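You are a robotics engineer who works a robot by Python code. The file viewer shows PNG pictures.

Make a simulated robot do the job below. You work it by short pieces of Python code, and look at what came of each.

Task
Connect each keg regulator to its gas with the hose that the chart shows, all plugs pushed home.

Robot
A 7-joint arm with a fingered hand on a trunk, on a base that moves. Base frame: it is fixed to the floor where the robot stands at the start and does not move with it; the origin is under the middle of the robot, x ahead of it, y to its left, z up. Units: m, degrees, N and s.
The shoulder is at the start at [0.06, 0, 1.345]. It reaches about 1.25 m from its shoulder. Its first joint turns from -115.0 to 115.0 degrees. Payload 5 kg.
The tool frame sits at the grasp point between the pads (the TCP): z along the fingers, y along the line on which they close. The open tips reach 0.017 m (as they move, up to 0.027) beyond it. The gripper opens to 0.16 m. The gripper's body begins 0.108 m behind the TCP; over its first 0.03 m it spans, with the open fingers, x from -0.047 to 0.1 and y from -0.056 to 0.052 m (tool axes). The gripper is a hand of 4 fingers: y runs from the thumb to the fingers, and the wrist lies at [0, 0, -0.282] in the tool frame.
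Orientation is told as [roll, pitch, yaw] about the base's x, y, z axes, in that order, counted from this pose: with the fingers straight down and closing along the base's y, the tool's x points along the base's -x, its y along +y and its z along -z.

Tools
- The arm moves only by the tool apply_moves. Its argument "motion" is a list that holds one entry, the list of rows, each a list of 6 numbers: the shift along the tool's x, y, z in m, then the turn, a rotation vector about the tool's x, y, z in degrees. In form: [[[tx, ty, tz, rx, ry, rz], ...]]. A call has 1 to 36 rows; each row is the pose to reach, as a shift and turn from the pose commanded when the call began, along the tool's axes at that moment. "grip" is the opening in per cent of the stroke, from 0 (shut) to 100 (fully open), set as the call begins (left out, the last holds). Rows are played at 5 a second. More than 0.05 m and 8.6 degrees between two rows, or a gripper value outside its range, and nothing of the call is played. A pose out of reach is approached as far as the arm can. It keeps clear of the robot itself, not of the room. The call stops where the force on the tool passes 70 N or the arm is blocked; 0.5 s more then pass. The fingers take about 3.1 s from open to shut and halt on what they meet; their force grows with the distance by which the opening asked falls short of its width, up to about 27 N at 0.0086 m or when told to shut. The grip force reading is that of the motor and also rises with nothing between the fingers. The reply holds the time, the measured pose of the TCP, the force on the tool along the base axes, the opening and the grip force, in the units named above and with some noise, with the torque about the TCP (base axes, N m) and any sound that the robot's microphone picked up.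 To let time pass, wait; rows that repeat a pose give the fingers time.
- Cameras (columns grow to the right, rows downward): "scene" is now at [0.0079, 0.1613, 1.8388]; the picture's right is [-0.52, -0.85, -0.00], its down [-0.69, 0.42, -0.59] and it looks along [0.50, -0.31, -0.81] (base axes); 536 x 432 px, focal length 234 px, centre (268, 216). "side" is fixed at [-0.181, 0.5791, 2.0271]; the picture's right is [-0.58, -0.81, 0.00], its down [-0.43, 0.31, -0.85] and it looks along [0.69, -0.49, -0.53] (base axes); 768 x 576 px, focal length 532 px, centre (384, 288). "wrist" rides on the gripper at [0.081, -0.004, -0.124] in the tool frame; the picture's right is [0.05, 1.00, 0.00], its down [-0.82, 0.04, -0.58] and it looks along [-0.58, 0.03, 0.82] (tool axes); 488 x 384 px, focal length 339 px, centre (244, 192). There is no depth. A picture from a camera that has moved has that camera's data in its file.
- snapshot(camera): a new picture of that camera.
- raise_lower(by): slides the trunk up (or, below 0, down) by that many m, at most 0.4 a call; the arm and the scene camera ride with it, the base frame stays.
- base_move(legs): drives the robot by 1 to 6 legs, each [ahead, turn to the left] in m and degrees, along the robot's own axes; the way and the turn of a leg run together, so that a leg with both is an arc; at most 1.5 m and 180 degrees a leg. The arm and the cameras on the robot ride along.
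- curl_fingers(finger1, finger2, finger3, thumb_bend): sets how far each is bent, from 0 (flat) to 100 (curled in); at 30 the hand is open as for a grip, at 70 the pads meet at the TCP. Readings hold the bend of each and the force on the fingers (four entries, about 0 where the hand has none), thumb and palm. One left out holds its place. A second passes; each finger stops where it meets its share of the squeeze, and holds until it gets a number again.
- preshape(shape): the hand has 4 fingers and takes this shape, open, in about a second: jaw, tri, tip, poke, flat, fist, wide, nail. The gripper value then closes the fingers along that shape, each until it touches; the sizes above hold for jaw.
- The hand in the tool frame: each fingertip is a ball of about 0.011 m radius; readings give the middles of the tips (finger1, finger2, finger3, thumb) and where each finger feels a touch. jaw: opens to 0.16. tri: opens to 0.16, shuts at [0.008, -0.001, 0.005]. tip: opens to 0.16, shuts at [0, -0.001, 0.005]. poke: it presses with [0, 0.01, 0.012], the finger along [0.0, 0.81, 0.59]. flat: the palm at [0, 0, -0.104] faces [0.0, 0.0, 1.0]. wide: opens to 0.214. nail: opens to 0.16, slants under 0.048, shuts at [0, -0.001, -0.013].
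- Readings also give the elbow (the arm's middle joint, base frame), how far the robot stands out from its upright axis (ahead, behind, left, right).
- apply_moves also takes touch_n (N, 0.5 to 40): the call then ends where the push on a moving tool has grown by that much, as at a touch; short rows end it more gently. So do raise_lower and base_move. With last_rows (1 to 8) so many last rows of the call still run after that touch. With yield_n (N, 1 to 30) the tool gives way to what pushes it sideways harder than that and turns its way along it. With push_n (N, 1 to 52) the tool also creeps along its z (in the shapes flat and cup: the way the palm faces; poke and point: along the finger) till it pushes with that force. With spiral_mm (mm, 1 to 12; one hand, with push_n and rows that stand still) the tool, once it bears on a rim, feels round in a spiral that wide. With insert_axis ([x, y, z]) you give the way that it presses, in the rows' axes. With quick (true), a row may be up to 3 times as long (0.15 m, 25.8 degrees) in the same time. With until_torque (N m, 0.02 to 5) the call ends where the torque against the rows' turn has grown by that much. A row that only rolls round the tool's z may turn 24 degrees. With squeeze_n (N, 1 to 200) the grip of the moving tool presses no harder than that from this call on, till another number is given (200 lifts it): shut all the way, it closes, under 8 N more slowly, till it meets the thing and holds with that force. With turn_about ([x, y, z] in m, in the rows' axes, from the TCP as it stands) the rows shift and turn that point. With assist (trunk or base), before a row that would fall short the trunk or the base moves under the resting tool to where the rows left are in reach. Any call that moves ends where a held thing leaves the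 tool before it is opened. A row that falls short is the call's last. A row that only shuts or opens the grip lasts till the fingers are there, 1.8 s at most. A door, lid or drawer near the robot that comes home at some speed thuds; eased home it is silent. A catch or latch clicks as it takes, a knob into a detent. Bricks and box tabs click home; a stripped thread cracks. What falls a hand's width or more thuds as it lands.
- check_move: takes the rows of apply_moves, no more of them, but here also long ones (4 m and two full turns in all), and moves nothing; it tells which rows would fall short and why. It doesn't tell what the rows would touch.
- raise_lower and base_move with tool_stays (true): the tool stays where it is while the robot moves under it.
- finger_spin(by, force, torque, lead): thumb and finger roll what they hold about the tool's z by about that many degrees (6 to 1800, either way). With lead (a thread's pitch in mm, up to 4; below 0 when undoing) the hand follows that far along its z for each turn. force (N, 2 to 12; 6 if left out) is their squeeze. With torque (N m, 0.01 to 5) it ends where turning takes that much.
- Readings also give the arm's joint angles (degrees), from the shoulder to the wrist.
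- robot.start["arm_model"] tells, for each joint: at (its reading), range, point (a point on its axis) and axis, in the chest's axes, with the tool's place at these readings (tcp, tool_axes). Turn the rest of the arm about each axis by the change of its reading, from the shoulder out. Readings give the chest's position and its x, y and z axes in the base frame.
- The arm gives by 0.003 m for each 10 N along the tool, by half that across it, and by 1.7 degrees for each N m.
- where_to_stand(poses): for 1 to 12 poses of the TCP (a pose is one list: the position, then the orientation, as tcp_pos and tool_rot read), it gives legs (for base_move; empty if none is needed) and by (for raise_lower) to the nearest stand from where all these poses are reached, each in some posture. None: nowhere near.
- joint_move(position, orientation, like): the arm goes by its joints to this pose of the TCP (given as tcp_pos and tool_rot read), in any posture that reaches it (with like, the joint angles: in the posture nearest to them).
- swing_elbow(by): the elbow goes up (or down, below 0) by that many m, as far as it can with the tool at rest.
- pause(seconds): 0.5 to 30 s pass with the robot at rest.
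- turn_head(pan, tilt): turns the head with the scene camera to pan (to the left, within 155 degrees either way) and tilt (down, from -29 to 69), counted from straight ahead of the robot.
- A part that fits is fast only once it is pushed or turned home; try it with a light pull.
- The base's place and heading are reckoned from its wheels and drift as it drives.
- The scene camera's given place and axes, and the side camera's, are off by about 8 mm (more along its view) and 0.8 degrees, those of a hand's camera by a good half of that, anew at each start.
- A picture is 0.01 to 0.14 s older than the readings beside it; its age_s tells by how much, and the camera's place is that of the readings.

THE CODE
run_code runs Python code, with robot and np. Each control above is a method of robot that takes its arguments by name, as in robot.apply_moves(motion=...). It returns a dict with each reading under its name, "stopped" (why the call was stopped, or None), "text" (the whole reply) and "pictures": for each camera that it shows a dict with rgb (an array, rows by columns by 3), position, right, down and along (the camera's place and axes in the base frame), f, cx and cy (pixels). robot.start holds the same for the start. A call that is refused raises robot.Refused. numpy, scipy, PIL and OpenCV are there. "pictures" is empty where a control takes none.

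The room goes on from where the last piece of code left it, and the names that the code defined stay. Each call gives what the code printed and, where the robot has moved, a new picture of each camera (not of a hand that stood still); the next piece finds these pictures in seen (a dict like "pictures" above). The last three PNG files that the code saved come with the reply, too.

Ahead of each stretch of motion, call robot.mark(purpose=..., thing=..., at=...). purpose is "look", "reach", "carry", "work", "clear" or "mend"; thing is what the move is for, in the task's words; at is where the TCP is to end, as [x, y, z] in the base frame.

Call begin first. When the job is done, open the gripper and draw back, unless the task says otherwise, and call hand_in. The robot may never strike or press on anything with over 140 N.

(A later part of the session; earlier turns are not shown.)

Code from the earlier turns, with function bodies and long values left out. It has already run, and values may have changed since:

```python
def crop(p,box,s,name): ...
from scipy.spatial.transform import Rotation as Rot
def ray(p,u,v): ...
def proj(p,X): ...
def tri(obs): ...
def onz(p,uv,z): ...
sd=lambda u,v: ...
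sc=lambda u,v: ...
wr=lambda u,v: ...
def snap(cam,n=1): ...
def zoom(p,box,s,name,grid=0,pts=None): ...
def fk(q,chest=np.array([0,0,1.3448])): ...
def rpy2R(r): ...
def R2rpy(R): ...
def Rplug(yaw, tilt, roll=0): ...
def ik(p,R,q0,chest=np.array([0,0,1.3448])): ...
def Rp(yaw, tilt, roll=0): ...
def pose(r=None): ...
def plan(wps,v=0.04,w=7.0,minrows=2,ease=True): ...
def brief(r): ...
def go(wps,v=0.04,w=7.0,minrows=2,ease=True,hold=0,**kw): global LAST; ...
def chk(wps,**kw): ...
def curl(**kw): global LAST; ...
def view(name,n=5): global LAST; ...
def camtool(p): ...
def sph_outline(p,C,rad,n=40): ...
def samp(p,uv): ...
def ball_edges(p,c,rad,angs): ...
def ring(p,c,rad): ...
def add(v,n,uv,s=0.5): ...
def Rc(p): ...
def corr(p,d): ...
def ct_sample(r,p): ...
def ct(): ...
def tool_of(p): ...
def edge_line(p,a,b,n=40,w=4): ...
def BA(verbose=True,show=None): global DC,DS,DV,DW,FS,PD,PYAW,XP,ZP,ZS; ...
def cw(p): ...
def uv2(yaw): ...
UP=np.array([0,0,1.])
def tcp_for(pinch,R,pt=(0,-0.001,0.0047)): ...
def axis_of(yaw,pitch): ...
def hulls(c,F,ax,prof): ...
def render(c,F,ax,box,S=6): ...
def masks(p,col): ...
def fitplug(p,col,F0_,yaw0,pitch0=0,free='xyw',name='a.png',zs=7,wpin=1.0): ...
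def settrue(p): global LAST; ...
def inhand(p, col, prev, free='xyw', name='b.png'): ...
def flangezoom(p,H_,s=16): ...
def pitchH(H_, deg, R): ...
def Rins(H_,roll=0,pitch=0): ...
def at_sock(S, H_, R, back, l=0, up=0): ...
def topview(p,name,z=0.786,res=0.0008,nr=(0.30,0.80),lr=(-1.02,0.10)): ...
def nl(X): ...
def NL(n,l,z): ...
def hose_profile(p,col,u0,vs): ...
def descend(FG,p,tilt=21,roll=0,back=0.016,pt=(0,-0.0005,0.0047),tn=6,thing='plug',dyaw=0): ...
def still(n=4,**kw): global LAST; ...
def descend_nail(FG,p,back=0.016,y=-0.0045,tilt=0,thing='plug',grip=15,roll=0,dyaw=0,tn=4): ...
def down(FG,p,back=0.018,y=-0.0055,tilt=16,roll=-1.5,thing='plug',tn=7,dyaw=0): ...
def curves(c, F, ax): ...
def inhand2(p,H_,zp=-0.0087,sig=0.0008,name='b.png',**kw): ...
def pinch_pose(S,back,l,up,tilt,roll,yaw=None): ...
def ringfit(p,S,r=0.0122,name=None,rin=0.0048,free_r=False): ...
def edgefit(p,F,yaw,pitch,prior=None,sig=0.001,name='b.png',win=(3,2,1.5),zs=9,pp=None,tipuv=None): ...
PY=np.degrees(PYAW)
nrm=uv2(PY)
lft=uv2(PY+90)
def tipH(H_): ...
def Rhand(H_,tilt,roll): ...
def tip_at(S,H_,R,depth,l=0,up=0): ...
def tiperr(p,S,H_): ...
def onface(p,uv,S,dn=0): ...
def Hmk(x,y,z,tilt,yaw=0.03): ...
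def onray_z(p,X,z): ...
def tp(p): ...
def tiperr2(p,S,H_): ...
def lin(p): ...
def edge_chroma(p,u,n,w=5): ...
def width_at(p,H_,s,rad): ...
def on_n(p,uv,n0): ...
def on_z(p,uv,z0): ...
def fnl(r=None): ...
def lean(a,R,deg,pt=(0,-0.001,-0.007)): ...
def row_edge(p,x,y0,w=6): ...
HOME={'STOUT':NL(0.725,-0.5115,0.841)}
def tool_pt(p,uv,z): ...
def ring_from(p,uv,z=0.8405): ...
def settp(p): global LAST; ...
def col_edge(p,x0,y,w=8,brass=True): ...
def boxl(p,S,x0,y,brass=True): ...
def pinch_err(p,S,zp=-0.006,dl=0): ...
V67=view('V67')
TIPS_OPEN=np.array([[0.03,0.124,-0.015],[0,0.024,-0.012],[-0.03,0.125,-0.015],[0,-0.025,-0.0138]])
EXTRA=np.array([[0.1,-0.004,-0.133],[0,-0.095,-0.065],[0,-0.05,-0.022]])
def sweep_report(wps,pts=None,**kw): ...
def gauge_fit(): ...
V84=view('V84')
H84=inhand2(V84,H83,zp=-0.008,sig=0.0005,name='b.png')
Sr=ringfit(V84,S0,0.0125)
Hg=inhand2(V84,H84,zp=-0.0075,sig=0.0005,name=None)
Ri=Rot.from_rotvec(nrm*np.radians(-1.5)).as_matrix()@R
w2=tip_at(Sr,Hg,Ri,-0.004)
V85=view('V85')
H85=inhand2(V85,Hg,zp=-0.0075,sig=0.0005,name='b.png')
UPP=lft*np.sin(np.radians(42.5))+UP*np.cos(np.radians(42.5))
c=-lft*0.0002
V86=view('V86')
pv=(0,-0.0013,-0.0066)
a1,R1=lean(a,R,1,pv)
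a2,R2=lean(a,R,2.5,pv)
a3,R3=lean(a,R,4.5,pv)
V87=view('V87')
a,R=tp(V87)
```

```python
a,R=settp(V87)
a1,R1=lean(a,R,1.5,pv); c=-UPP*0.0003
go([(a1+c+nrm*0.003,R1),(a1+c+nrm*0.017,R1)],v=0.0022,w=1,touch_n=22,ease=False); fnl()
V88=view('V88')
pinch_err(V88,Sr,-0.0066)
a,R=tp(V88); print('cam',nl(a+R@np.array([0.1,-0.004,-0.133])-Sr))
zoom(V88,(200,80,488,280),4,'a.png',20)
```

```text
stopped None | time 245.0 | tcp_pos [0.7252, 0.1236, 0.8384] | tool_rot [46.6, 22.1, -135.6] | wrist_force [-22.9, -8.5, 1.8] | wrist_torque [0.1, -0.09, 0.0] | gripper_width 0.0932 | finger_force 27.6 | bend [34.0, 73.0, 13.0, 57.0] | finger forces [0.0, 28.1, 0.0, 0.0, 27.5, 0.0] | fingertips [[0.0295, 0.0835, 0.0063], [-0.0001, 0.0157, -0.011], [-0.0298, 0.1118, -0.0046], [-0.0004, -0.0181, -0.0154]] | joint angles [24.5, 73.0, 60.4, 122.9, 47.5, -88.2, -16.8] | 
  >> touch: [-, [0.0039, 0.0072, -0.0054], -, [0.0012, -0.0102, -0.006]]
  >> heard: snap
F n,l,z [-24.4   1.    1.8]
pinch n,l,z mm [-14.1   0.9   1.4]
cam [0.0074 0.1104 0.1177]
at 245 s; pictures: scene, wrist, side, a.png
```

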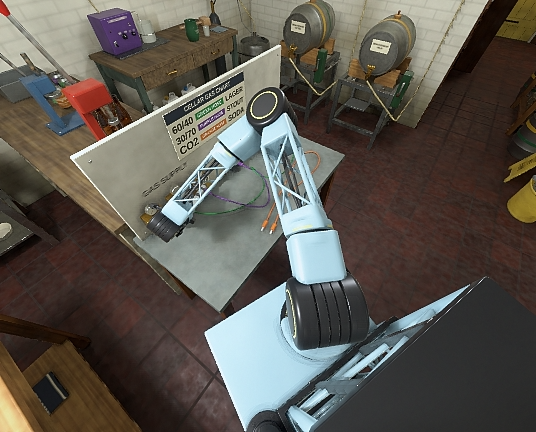

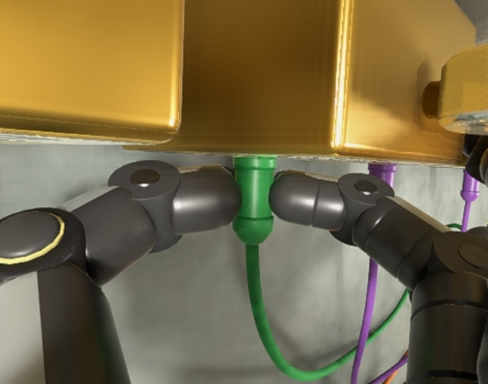

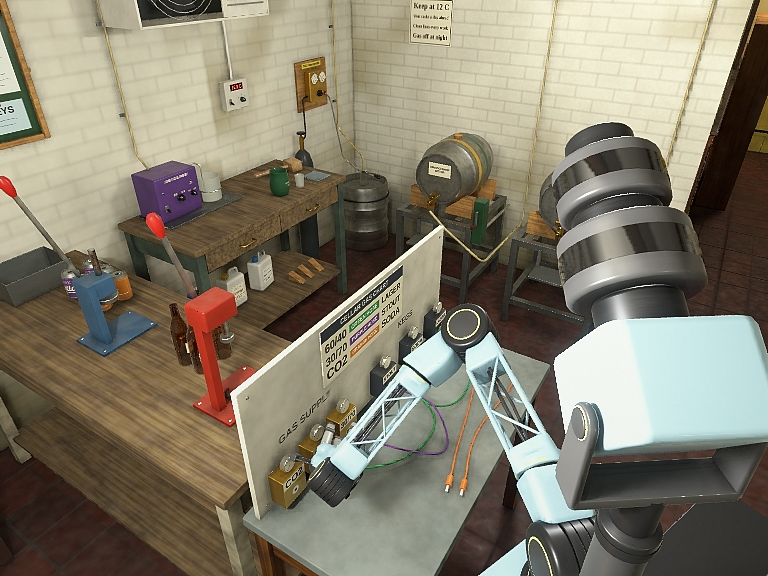

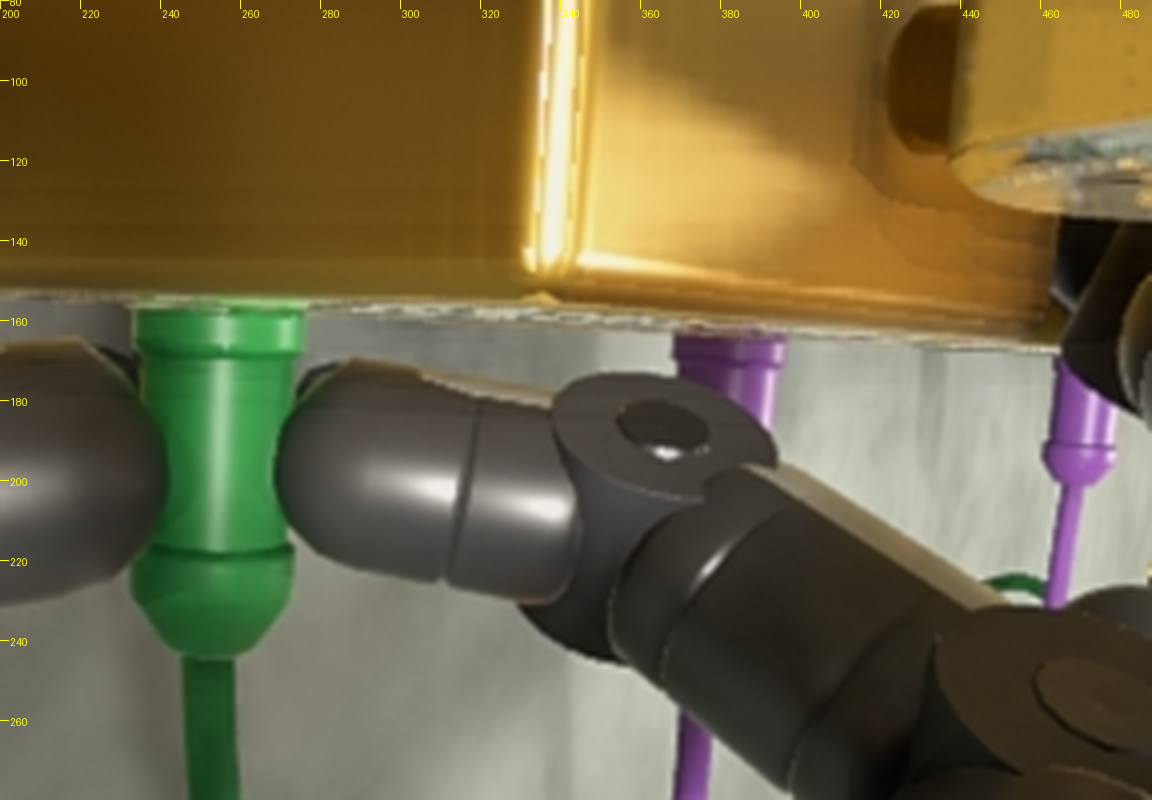

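```python
a,R=settp(V88)
robot.mark(purpose='work',thing='green hose plug in 60/40: light pull',at=[float(x) for x in a-nrm*0.002])
go([(a-nrm*0.0105,R)],v=0.004,ease=False,hold=2); fnl()
V89=view('V89'); pinch_err(V89,Sr,-0.0066)
zoom(V89,(200,80,488,280),4,'a.png',20)
S=snap('side',4); T=topview(corr(S,DS),'b.png')
```

```text
stopped None | time 246.1 | tcp_pos [0.7248, 0.1236, 0.8389] | tool_rot [46.5, 22.3, -135.6] | wrist_force [3.5, 3.5, 2.4] | wrist_torque [0.05, 0.01, -0.08] | gripper_width 0.0932 | finger_force 22.5 | bend [34.0, 73.0, 13.0, 57.0] | finger forces [0.0, 22.3, 0.0, 0.1, 22.4, 0.0] | fingertips [[0.0295, 0.0835, 0.0063], [0.0, 0.0138, -0.0118], [-0.0298, 0.1118, -0.0046], [-0.0004, -0.0181, -0.0154]] | joint angles [24.9, 73.0, 60.9, 123.4, 47.3, -88.6, -16.8] | 
  >> mean force: [2.41, 4.03, 2.28]
  >> touch: [-, [0.0022, 0.0064, -0.0045], -, [0.001, -0.0098, -0.0059]]
F n,l,z [4.6 1.9 2.4]
pinch n,l,z mm [-14.3   1.3   2. ]
at 246 s; pictures: scene, wrist, side, a.png, b.png
```

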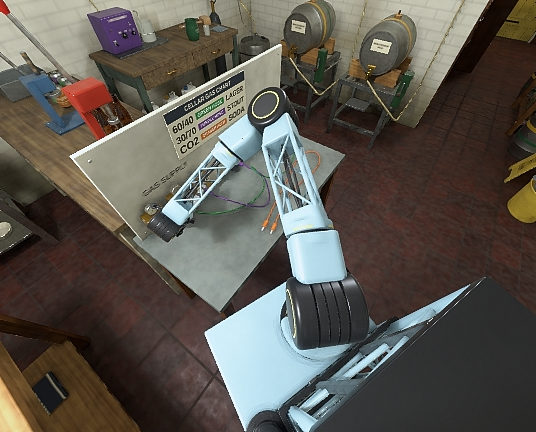

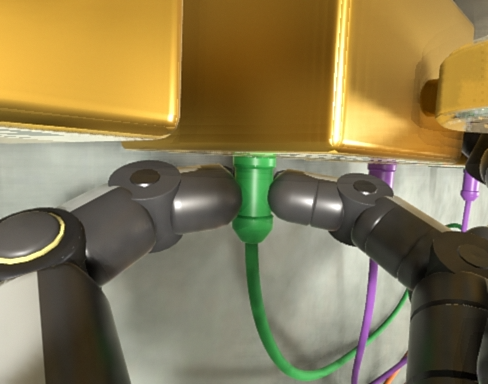

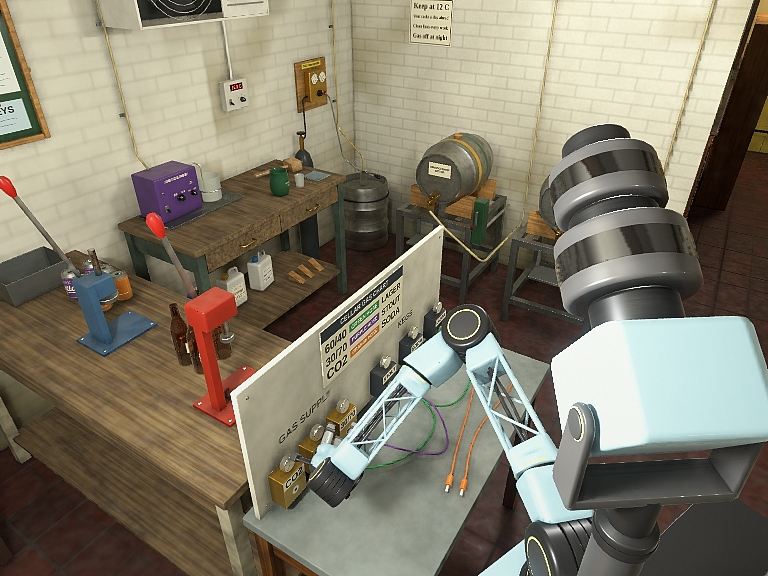

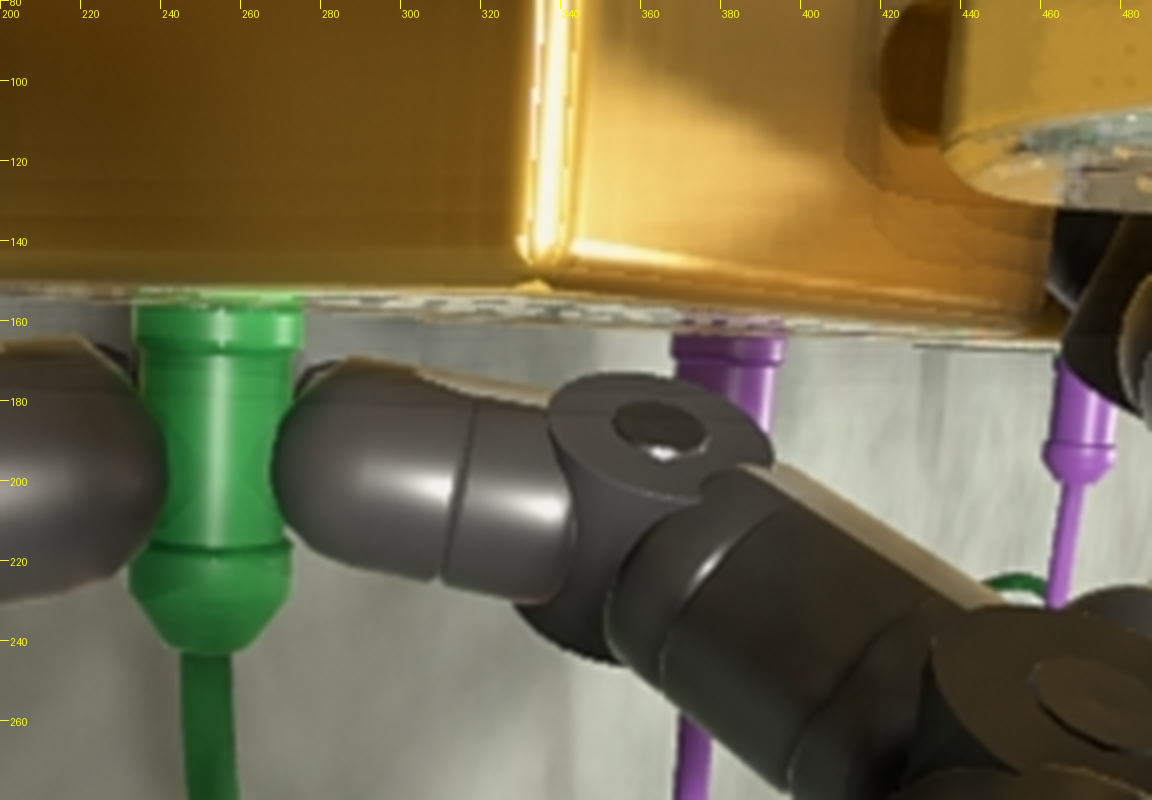

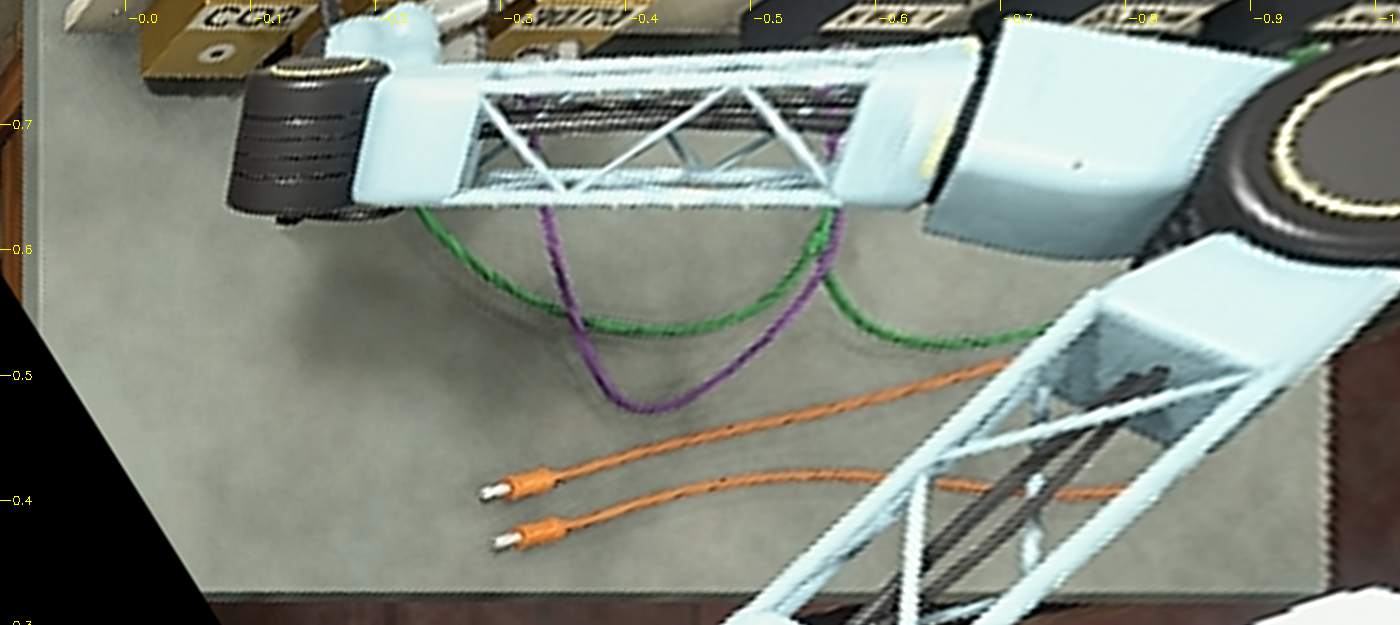

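```python
HOME['6040']=Sr.copy()
FA=fitplug(V67,'o',NL(0.409,-0.303,0.7895),126,0.5,name='a.png'); FA=fitplug(V67,'o',FA[0],FA[1],0.5,name='a.png'); print(FA,nl(FA[0]))
Sc=corr(S,DS)
def colpts(p,col,box):
    im=p['rgb'].astype(float)[box[1]:box[3],box[0]:box[2]]; r,g,b=im[...,0],im[...,1],im[...,2]
    m={'p':(np.minimum(r,b)-g>22),'g':(g-np.maximum(r,b)>25),'o':(r-b>70)&(r-g>40)}[col]
    v,u=np.nonzero(m); return np.c_[u+box[0]+.5,v+box[1]+.5]
def match(c1,P1,c2,P2):
    o1=c1['position']; o2=c2['position']
    D1=np.array([ray(c1,*q)[1] for q in P1]); D2=np.array([ray(c2,*q)[1] for q in P2]); out=[]
    for d in D1:
        nn=np.cross(d,o2-o1); nn/=np.linalg.norm(nn); e=np.abs(D2@nn)
        for j in np.nonzero(e<0.002)[0]:
            t=np.linalg.lstsq(np.c_[d,-D2[j]],o2-o1,rcond=None)[0]; X=o1+t[0]*d
            if 0.775<X[2]<0.86: out.append(nl(X))
    return np.array(out)
for col in 'pg':
    M=match(Sc,colpts(S,col,(350,425,450,480)),cw(V84),colpts(V84,col,(240,130,488,384))[::3])
    for n0 in np.arange(0.46,0.68,0.02):
        k=(np.abs(M[:,0]-n0)<0.006)&(M[:,1]>-0.42)
        if k.sum(): print(col,round(n0,2),k.sum(),np.median(M[k],0).round(3),M[k].std(0).round(3))
zoom(S,(430,470,480,505),20,'b.png',5)
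for uv in [(447.3,492.3),(448.2,486.5),(461.8,496),(463,490)]: print(nl(onz(Sc,*uv,0.7895)) if 'onz' in globals() else '')
```

```text
(array([ 0.4951, -0.124 ,  0.7895]), np.float64(125.19065392536469), np.float64(0.5)) [ 0.4088 -0.3056  0.7895]
p 0.48 34 [ 0.483 -0.397  0.785] [0.004 0.009 0.005]
p 0.5 48 [ 0.5   -0.372  0.795] [0.004 0.008 0.007]
p 0.52 66 [ 0.519 -0.354  0.802] [0.003 0.009 0.009]
p 0.54 22 [ 0.537 -0.342  0.808] [0.002 0.006 0.007]
p 0.56 9 [ 0.564 -0.297  0.85 ] [0.001 0.002 0.001]
p 0.58 49 [ 0.579 -0.316  0.824] [0.004 0.009 0.011]
p 0.6 9 [ 0.596 -0.305  0.832] [0.001 0.003 0.002]
g 0.54 89 [ 0.537 -0.364  0.804] [0.004 0.033 0.006]
g 0.56 103 [ 0.56  -0.268  0.826] [0.004 0.011 0.004]
g 0.58 96 [ 0.581 -0.221  0.843] [0.003 0.007 0.003]
g 0.6 46 [ 0.598 -0.192  0.856] [0.002 0.004 0.002]
g 0.64 1 [ 0.635 -0.239  0.779] [0. 0. 0.]
Traceback (most recent call last):
  File "code135", line 23, in <module>
    for uv in [(447.3,492.3),(448.2,486.5),(461.8,496),(463,490)]: print(nl(onz(Sc,*uv,0.7895)) if 'onz' in globals() else '')
                                                                            ~~~^^^^^^^^^^^^^^^
TypeError: onz() takes 3 positional arguments but 4 were given
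at 246 s; pictures: a.png, b.png
```

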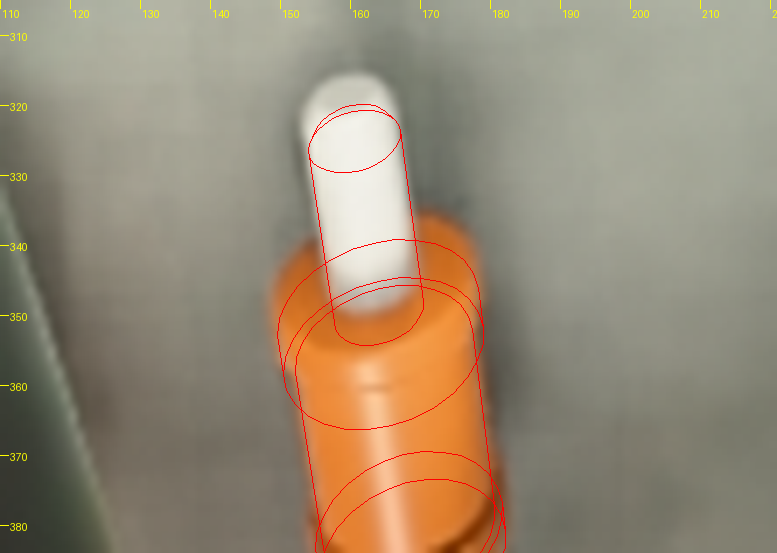

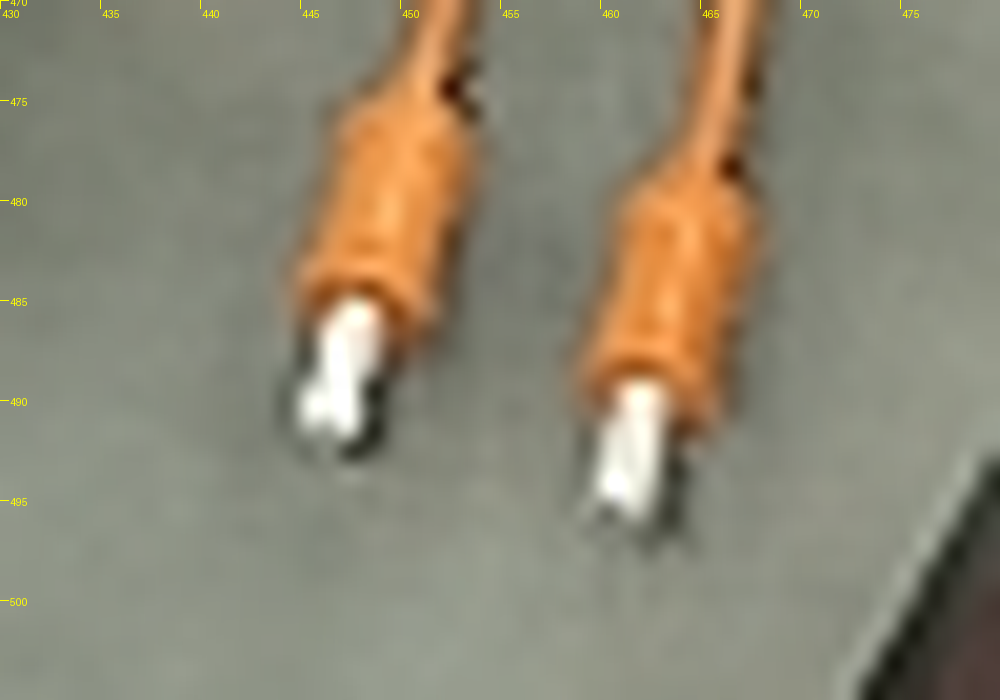

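```python
a,R=settp(V89); pv=np.array([0,-0.0013,-0.0055])
def rollabout(a,R,deg,pt):
    R2=Rot.from_rotvec(nrm*np.radians(deg)).as_matrix()@R; return a+R@pt-R2@pt,R2
a1,R1=rollabout(a,R,-3,pv); a2,R2=rollabout(a,R,-4.5,pv)
robot.mark(purpose='clear',thing='green hose plug in 60/40',at=[float(x) for x in a-nrm*0.03])
Ra=R; rows=[[float(x) for x in np.r_[Ra.T@(p-a),Rot.from_matrix(Ra.T@Q).as_rotvec(degrees=True)]] for p,Q in [((a+a1)/2,Rot.from_rotvec(nrm*np.radians(-1.5)).as_matrix()@R),(a1,R1),(a2-nrm*0.0005,R2),(a2-nrm*0.001,R2),(a2-nrm*0.002,R2)]]
LAST=robot.apply_moves(motion=[rows],grip=16); brief(LAST); fnl()
V90=view('V90'); zoom(V90,(150,80,488,280),3,'a.png',20)
```

```text
stopped None | time 247.6 | tcp_pos [0.7219, 0.1199, 0.8384] | tool_rot [51.3, 20.9, -133.9] | wrist_force [-0.5, -0.5, -0.4] | wrist_torque [0.01, 0.02, -0.01] | gripper_width 0.0278 | finger_force 0.1 | bend [3.0, 69.0, 1.0, 54.0] | finger forces [0.0, 0.1, 0.0, 0.0, 0.0, 0.0] | fingertips [[0.03, 0.122, -0.0111], [-0.0002, 0.024, -0.012], [-0.0307, 0.1241, -0.0135], [-0.0001, -0.0261, -0.014]] | joint angles [22.3, 73.0, 58.4, 123.3, 46.0, -92.3, -15.9] | 
F n,l,z [-0.7 -0.3 -0.4]
at 248 s; pictures: scene, wrist, side, a.png
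```

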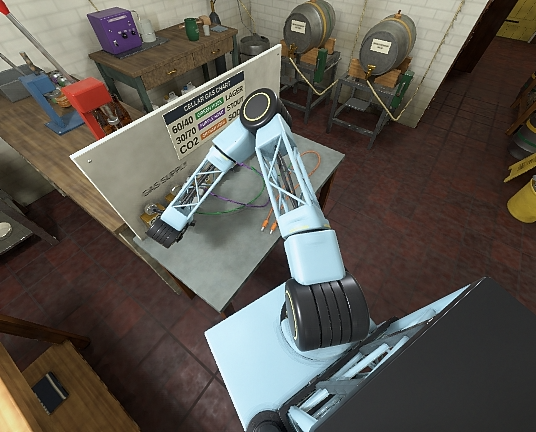

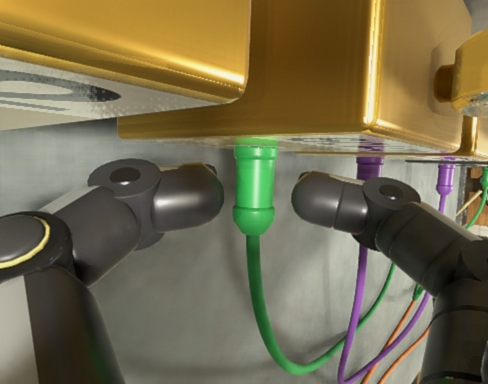

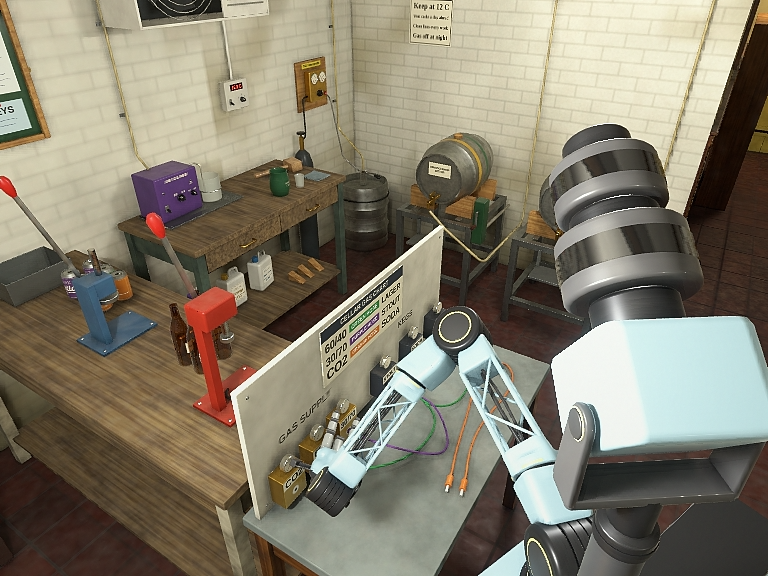

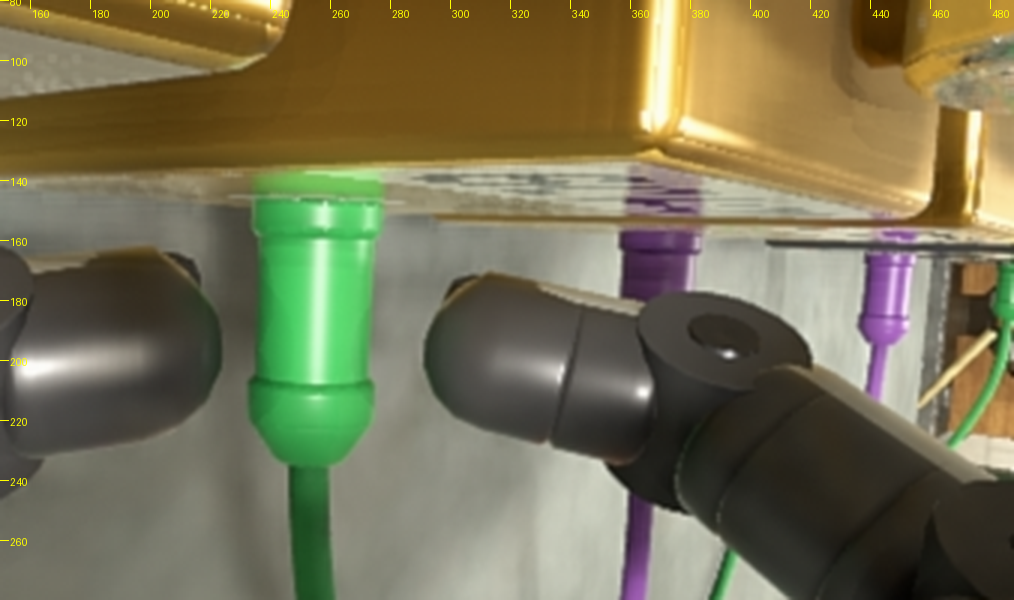

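```python
a,R=settp(V90)
f3=np.array([-0.03,0.1245,-0.0148])
Rk=Rp(PY+10,18,5)
WA=NL(0.4112,-0.3165,0.8075)
P0=WA-Rk@f3
wps=[(a-R[:,2]*0.024-nrm*0.008,R),(NL(0.635,-0.14,0.878),Rp(PY+2,27,-35)),(NL(0.52,-0.165,0.875),Rp(PY+7,21,-10)),(P0+UP*0.016,Rk)]
print(nl(P0))
sweep_report(wps,np.vstack([TIPS_OPEN,EXTRA[1:]]),v=0.03,w=6); chk(wps+[(P0+lft*0.12,Rk)],v=0.03,w=6)
```

```text
[ 0.4222 -0.1882  0.8136]
[ 723 -227  953] [ 700 -171  867] [ 672 -250  932] [ 699 -136  833] [673 -56 812] [ 695 -114  819]
[ 708 -217  962] [ 685 -162  877] [ 657 -240  941] [ 684 -127  843] [659 -47 822] [ 680 -104  829]
[ 687 -219  970] [ 662 -156  890] [ 635 -240  949] [ 660 -119  859] [634 -37 846] [656 -95 848]
[ 665 -224  973] [ 637 -154  900] [ 612 -243  951] [ 635 -114  872] [609 -31 867] [631 -90 863]
[ 644 -230  965] [ 614 -155  900] [ 591 -248  943] [ 611 -112  875] [585 -30 878] [607 -87 869]
[ 623 -241  956] [ 591 -160  898] [ 570 -257  934] [ 587 -116  878] [560 -34 889] [582 -90 874]
[ 602 -254  945] [ 567 -169  896] [ 548 -269  923] [ 562 -123  880] [535 -43 899] [557 -97 878]
[ 580 -268  934] [ 543 -178  893] [ 525 -280  912] [ 537 -131  882] [510 -53 909] [ 532 -105  882]
[ 558 -279  921] [ 519 -187  890] [ 503 -290  900] [ 513 -139  883] [485 -64 918] [ 507 -113  886]
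[ 536 -287  909] [ 496 -193  885] [ 481 -297  888] [ 489 -145  881] [461 -73 921] [ 482 -120  886]
[ 514 -294  891] [ 472 -200  873] [ 458 -304  871] [ 464 -151  872] [437 -82 917] [ 458 -127  879]
[ 492 -301  869] [ 449 -206  858] [ 436 -311  849] [ 440 -158  860] [413 -92 910] [ 434 -134  869]
[ 475 -306  851] [ 431 -211  845] [ 419 -315  832] [ 422 -163  850] [ 395 -100  903] [ 416 -139  859]
[ 468 -308  842] [ 423 -213  839] [ 411 -317  824] [ 414 -166  845] [ 387 -104  899] [ 407 -142  855]
would fall short: row 11, 12, 13, 14, 15, 16, 17, 18 (row 11: joint 4 at its end (1 is at the shoulder); short by 0.012 m and 1.0 degrees; the last pose is in reach with the trunk moved by 0.15 m; with assist the robot looks for a place from which the rows are in reach)
fingertips at the last pose, as now bent (base frame): [[0.503, 0.009, 0.824], [0.425, 0.077, 0.824], [0.454, -0.022, 0.808], [0.398, 0.118, 0.83]]
at 248 s; pictures: scene, wrist, side
```

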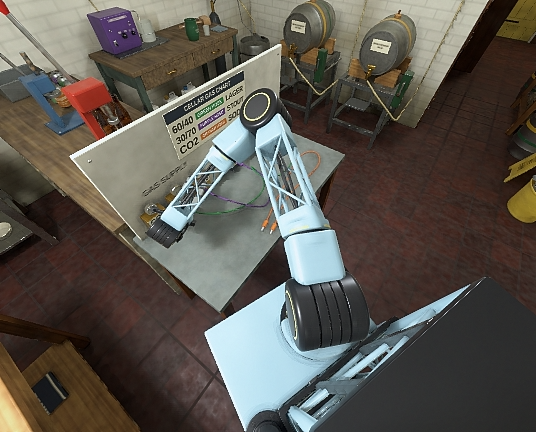

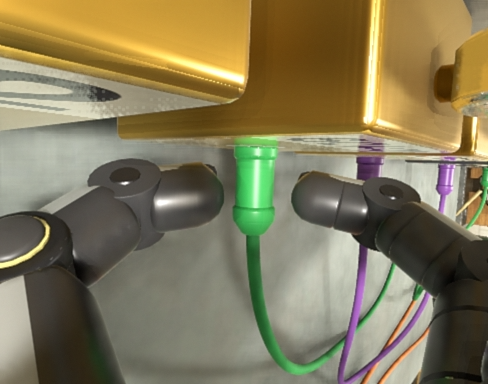

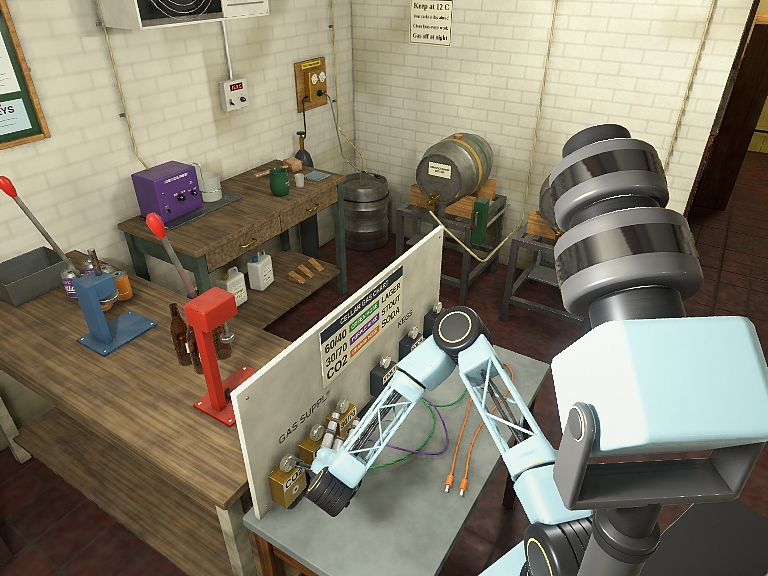

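```python
for th in (4,0,-5):
    Rk=Rp(PY+10,th,5); P0=WA-Rk@f3
    wps=[(a-R[:,2]*0.024-nrm*0.008,R),(NL(0.635,-0.14,0.878),Rp(PY+2,24,-35)),(NL(0.53,-0.165,0.868),Rp(PY+7,11,-10)),(P0+UP*0.016,Rk)]
    print(th,nl(P0)); chk(wps+[(P0,Rk),(P0+lft*0.125,Rk)],v=0.03,w=6)
# reach of the two later grips
for nm,pos,yaw in (('A',NL(0.408,-0.215,0.7815),PY+95),('B',NL(0.378,-0.33,0.7815),PY+103)):
    for th in (18,26):
        Q=Rp(yaw,th,-3); p0,Ra=pose(); row=[float(x) for x in np.r_[Ra.T@(pos+UP*0.04-p0),Rot.from_matrix(Ra.T@Q).as_rotvec(degrees=True)]]
        print(nm,th,robot.check_move(motion=[[row]])['text'].split('\n')[0])
```

```text
4 [ 0.42   -0.1879  0.8057]
every row is in reach
fingertips at the last pose, as now bent (base frame): [[0.502, 0.016, 0.81], [0.423, 0.082, 0.816], [0.452, -0.018, 0.808], [0.396, 0.124, 0.822]]
0 [ 0.419  -0.1879  0.8036]
every row is in reach
fingertips at the last pose, as now bent (base frame): [[0.501, 0.016, 0.806], [0.423, 0.082, 0.814], [0.452, -0.018, 0.808], [0.396, 0.124, 0.82]]
-5 [ 0.4176 -0.1879  0.8011]
every row is in reach
fingertips at the last pose, as now bent (base frame): [[0.501, 0.016, 0.8], [0.423, 0.082, 0.812], [0.452, -0.018, 0.808], [0.396, 0.124, 0.818]]
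A 18 every row is in reach
A 26 every row is in reach
B 18 every row is in reach
B 26 every row is in reach
at 248 s; pictures: scene, wrist, side
```

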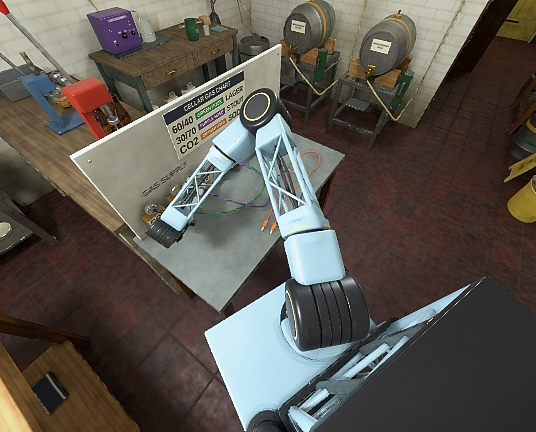

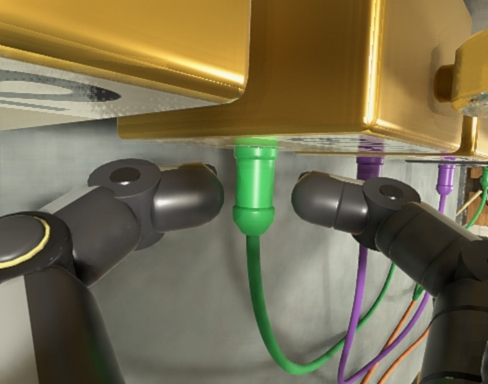

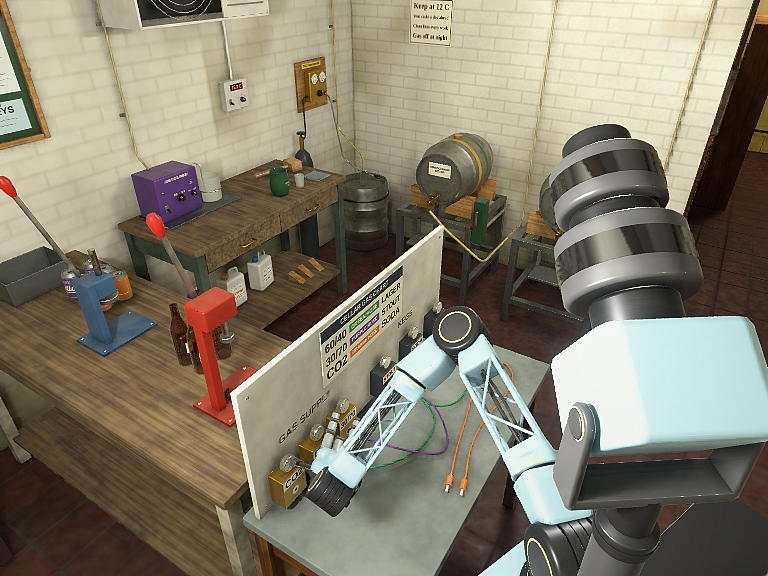

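```python
Rk=Rp(PY+10,0,5); P0=WA-Rk@f3
wps=[(a-R[:,2]*0.024-nrm*0.008,R),(NL(0.635,-0.14,0.878),Rp(PY+2,24,-35)),(NL(0.53,-0.165,0.868),Rp(PY+7,11,-10)),(P0+UP*0.014,Rk)]
robot.mark(purpose='reach',thing='orange hose plug (draw it clear of its twin)',at=[float(x) for x in P0])
go(wps,v=0.028,w=5.5)
V91=view('V91'); a,R=tp(V91); f3=np.array(LAST['fingertips'][2]); print(nl(a+R@f3))
S=snap('side',5); Sc=corr(S,DS); bx=(420,455,480,510)
zoom(S,bx,16,'b.png',10); print(proj(Sc,a+R@f3),proj(Sc,WA),proj(Sc,WA-UP*0.018))
```

```text
stopped None | time 251.1 | tcp_pos [0.4581, -0.0133, 0.8185] | tool_rot [-4.8, -0.2, -147.2] | wrist_force [-1.0, 0.0, -0.2] | wrist_torque [0.0, 0.0, 0.03] | gripper_width 0.0269 | finger_force 0.1 | bend [1.0, 69.0, 1.0, 54.0] | finger forces [0.0, 0.0, 0.0, 0.1, 0.0, 0.0] | fingertips [[0.0297, 0.1248, -0.0143], [-0.0002, 0.024, -0.012], [-0.0307, 0.1241, -0.0135], [-0.0001, -0.0261, -0.014]] | joint angles [66.7, 77.8, 76.5, 139.4, 92.0, -69.2, -52.7] | 
[ 0.4097 -0.3173  0.822 ]
[450.7817 474.0491] [449.7984 477.4871] [449.3528 481.7648]
at 251 s; pictures: scene, wrist, side, b.png
```

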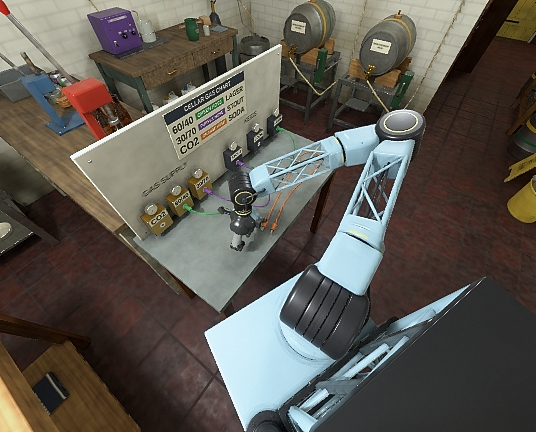

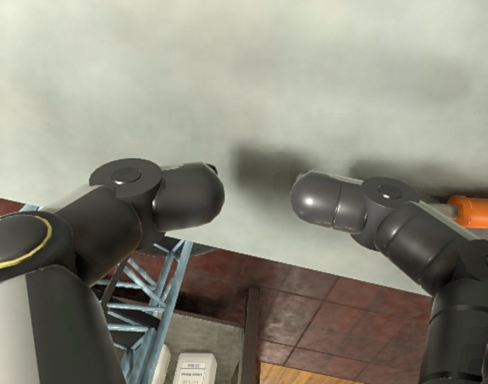

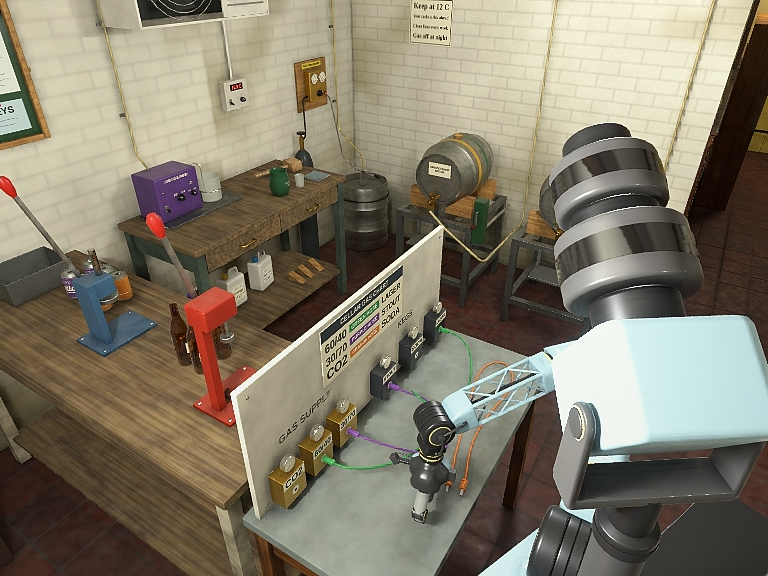

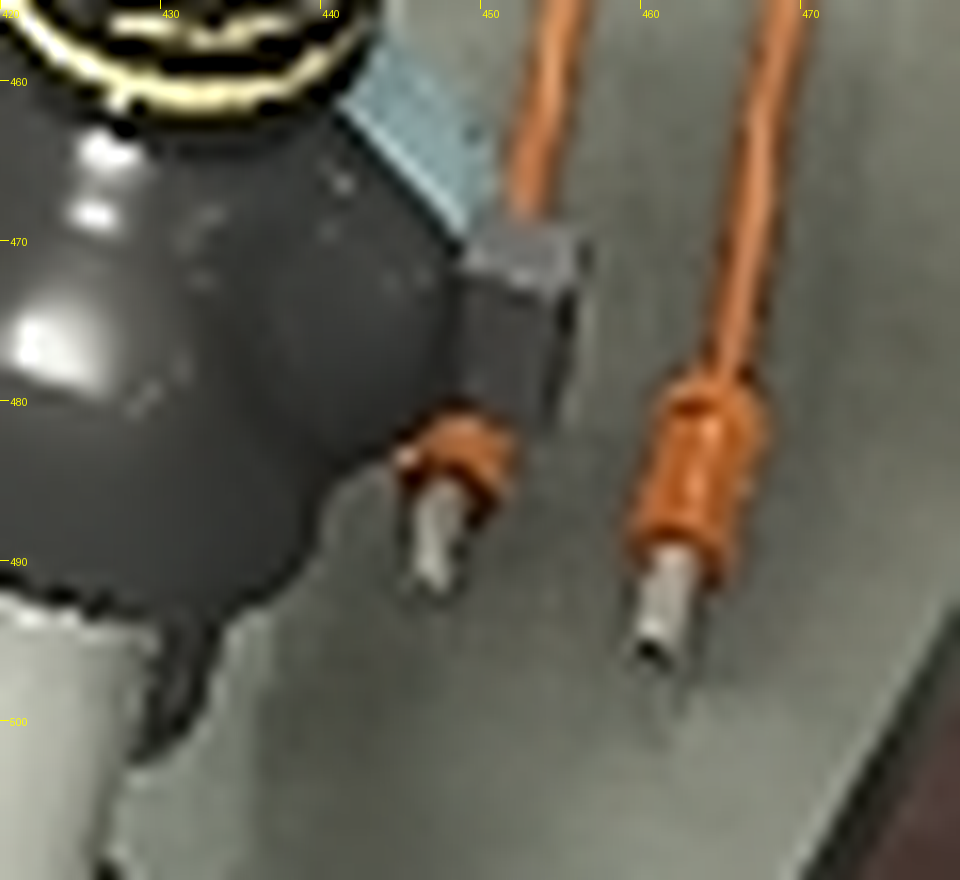

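```python
F=fitplug(V91,'o',NL(0.408,-0.303,0.7895),125.2,0.5,free='xy',name='a.png'); print(F,nl(F[0]),LAST['elbow'])
a,R=settp(V91); off=a-tool_of(V91)[0]
W=F[0]+off*np.array([1,1,0])-uv2(125.2)*0.0135; W[2]=0.8075
print(nl(W),nl(a+R@f3))
```

```text
(array([ 0.4934, -0.1221,  0.7895]), np.float64(125.2), np.float64(0.5)) [ 0.408  -0.3032  0.7895] [0.2923, -0.4365, 1.2426]
[ 0.4101 -0.3167  0.8075] [ 0.4097 -0.3173  0.822 ]
at 251 s; pictures: a.png
```

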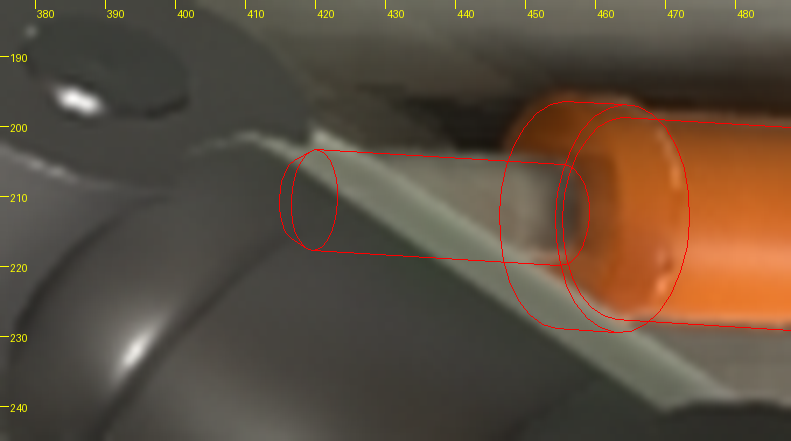

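```python
c=(W-(a+R@f3))*np.array([1,1,0])+nrm*0.0005
go([(a+c-UP*0.008,R),(a+c-UP*0.021,R)],v=0.003,touch_n=2.5,ease=False); fnl()
a,R=pose(); print(nl(a+R@np.array(LAST['fingertips'][2])))
```

```text
stopped stopped in row 8: the force on the tool changed by as much as was asked; the commanded pose now lies on the row's line, as far along as the tool got | time 253.4 | tcp_pos [0.4586, -0.0125, 0.8002] | tool_rot [-4.5, -0.3, -147.2] | wrist_force [0.6, 0.3, 1.6] | wrist_torque [-0.15, -0.05, -0.01] | gripper_width 0.0268 | finger_force 0.0 | bend [1.0, 69.0, 0.0, 54.0] | finger forces [0.1, 0.0, 1.0, 0.1, 0.0, 0.0] | fingertips [[0.0297, 0.1248, -0.0143], [-0.0002, 0.024, -0.012], [-0.0294, 0.1261, -0.0163], [-0.0001, -0.0261, -0.014]] | joint angles [65.7, 78.5, 74.2, 139.0, 89.6, -68.5, -51.7] | 
  >> touch: [-, -, [-0.0295, 0.1267, -0.0055], -]
  >> stopped in row 8: the force on the tool changed by as much as was asked; the commanded pose now lies on the row's line, as far along as the tool got
F n,l,z [0.7 0.  1.6]
[ 0.4115 -0.3188  0.8067]
at 253 s; pictures: scene, wrist, side
```

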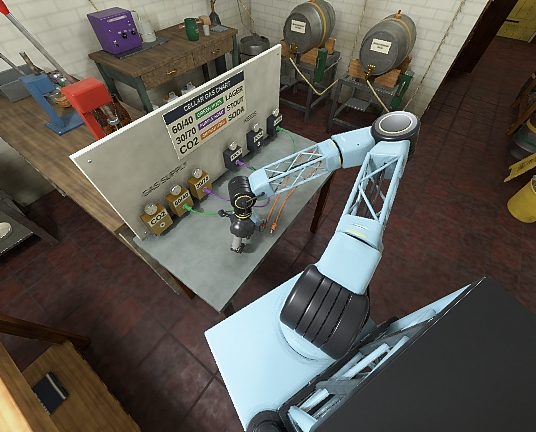

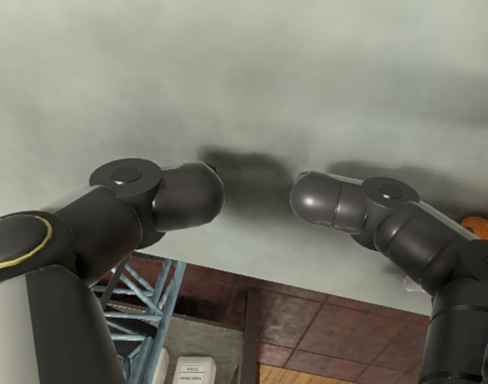

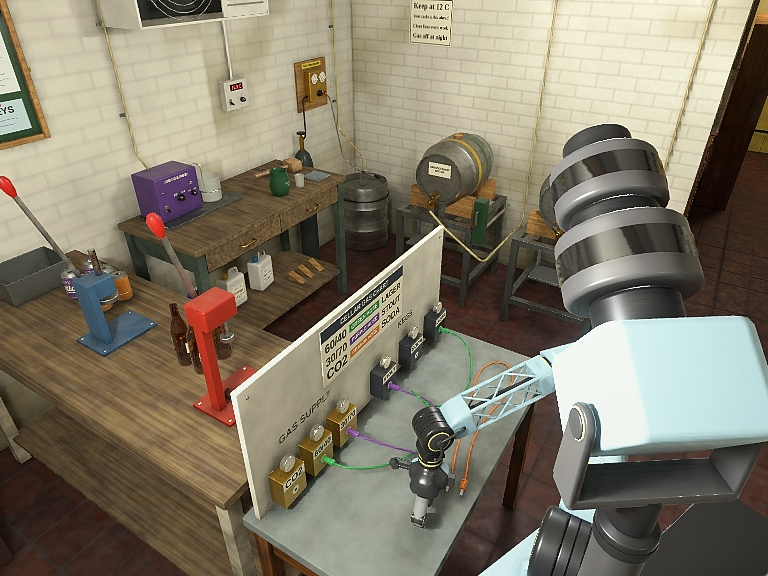

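```python
a,R=pose()
T=a+lft*0.12-nrm*0.016-UP*0.002
robot.mark(purpose='carry',thing='orange hose plug (draw it clear of its twin)',at=[float(x) for x in T])
go([(a-UP*0.002+lft*0.002,R),(a-UP*0.002+lft*0.04-nrm*0.008,R),(T,R)],v=0.011); fnl()
V92=view('V92')
S=snap('side',4); zoom(S,(380,450,490,550),8,'b.png',10)
```

```text
stopped None | time 256.6 | tcp_pos [0.3986, 0.091, 0.7988] | tool_rot [-4.7, -0.3, -147.2] | wrist_force [-0.3, -0.2, 0.2] | wrist_torque [-0.02, -0.03, 0.02] | gripper_width 0.0268 | finger_force 0.1 | bend [1.0, 69.0, 0.0, 54.0] | finger forces [0.1, 0.1, 0.0, 0.1, 0.0, 0.1] | fingertips [[0.0297, 0.1248, -0.0143], [-0.0002, 0.024, -0.012], [-0.0305, 0.126, -0.0147], [-0.0001, -0.0261, -0.014]] | joint angles [52.7, 80.9, 74.3, 146.0, 84.8, -69.8, -30.5] | 
F n,l,z [-0.4 -0.1  0.2]
at 257 s; pictures: scene, wrist, side, b.png
```

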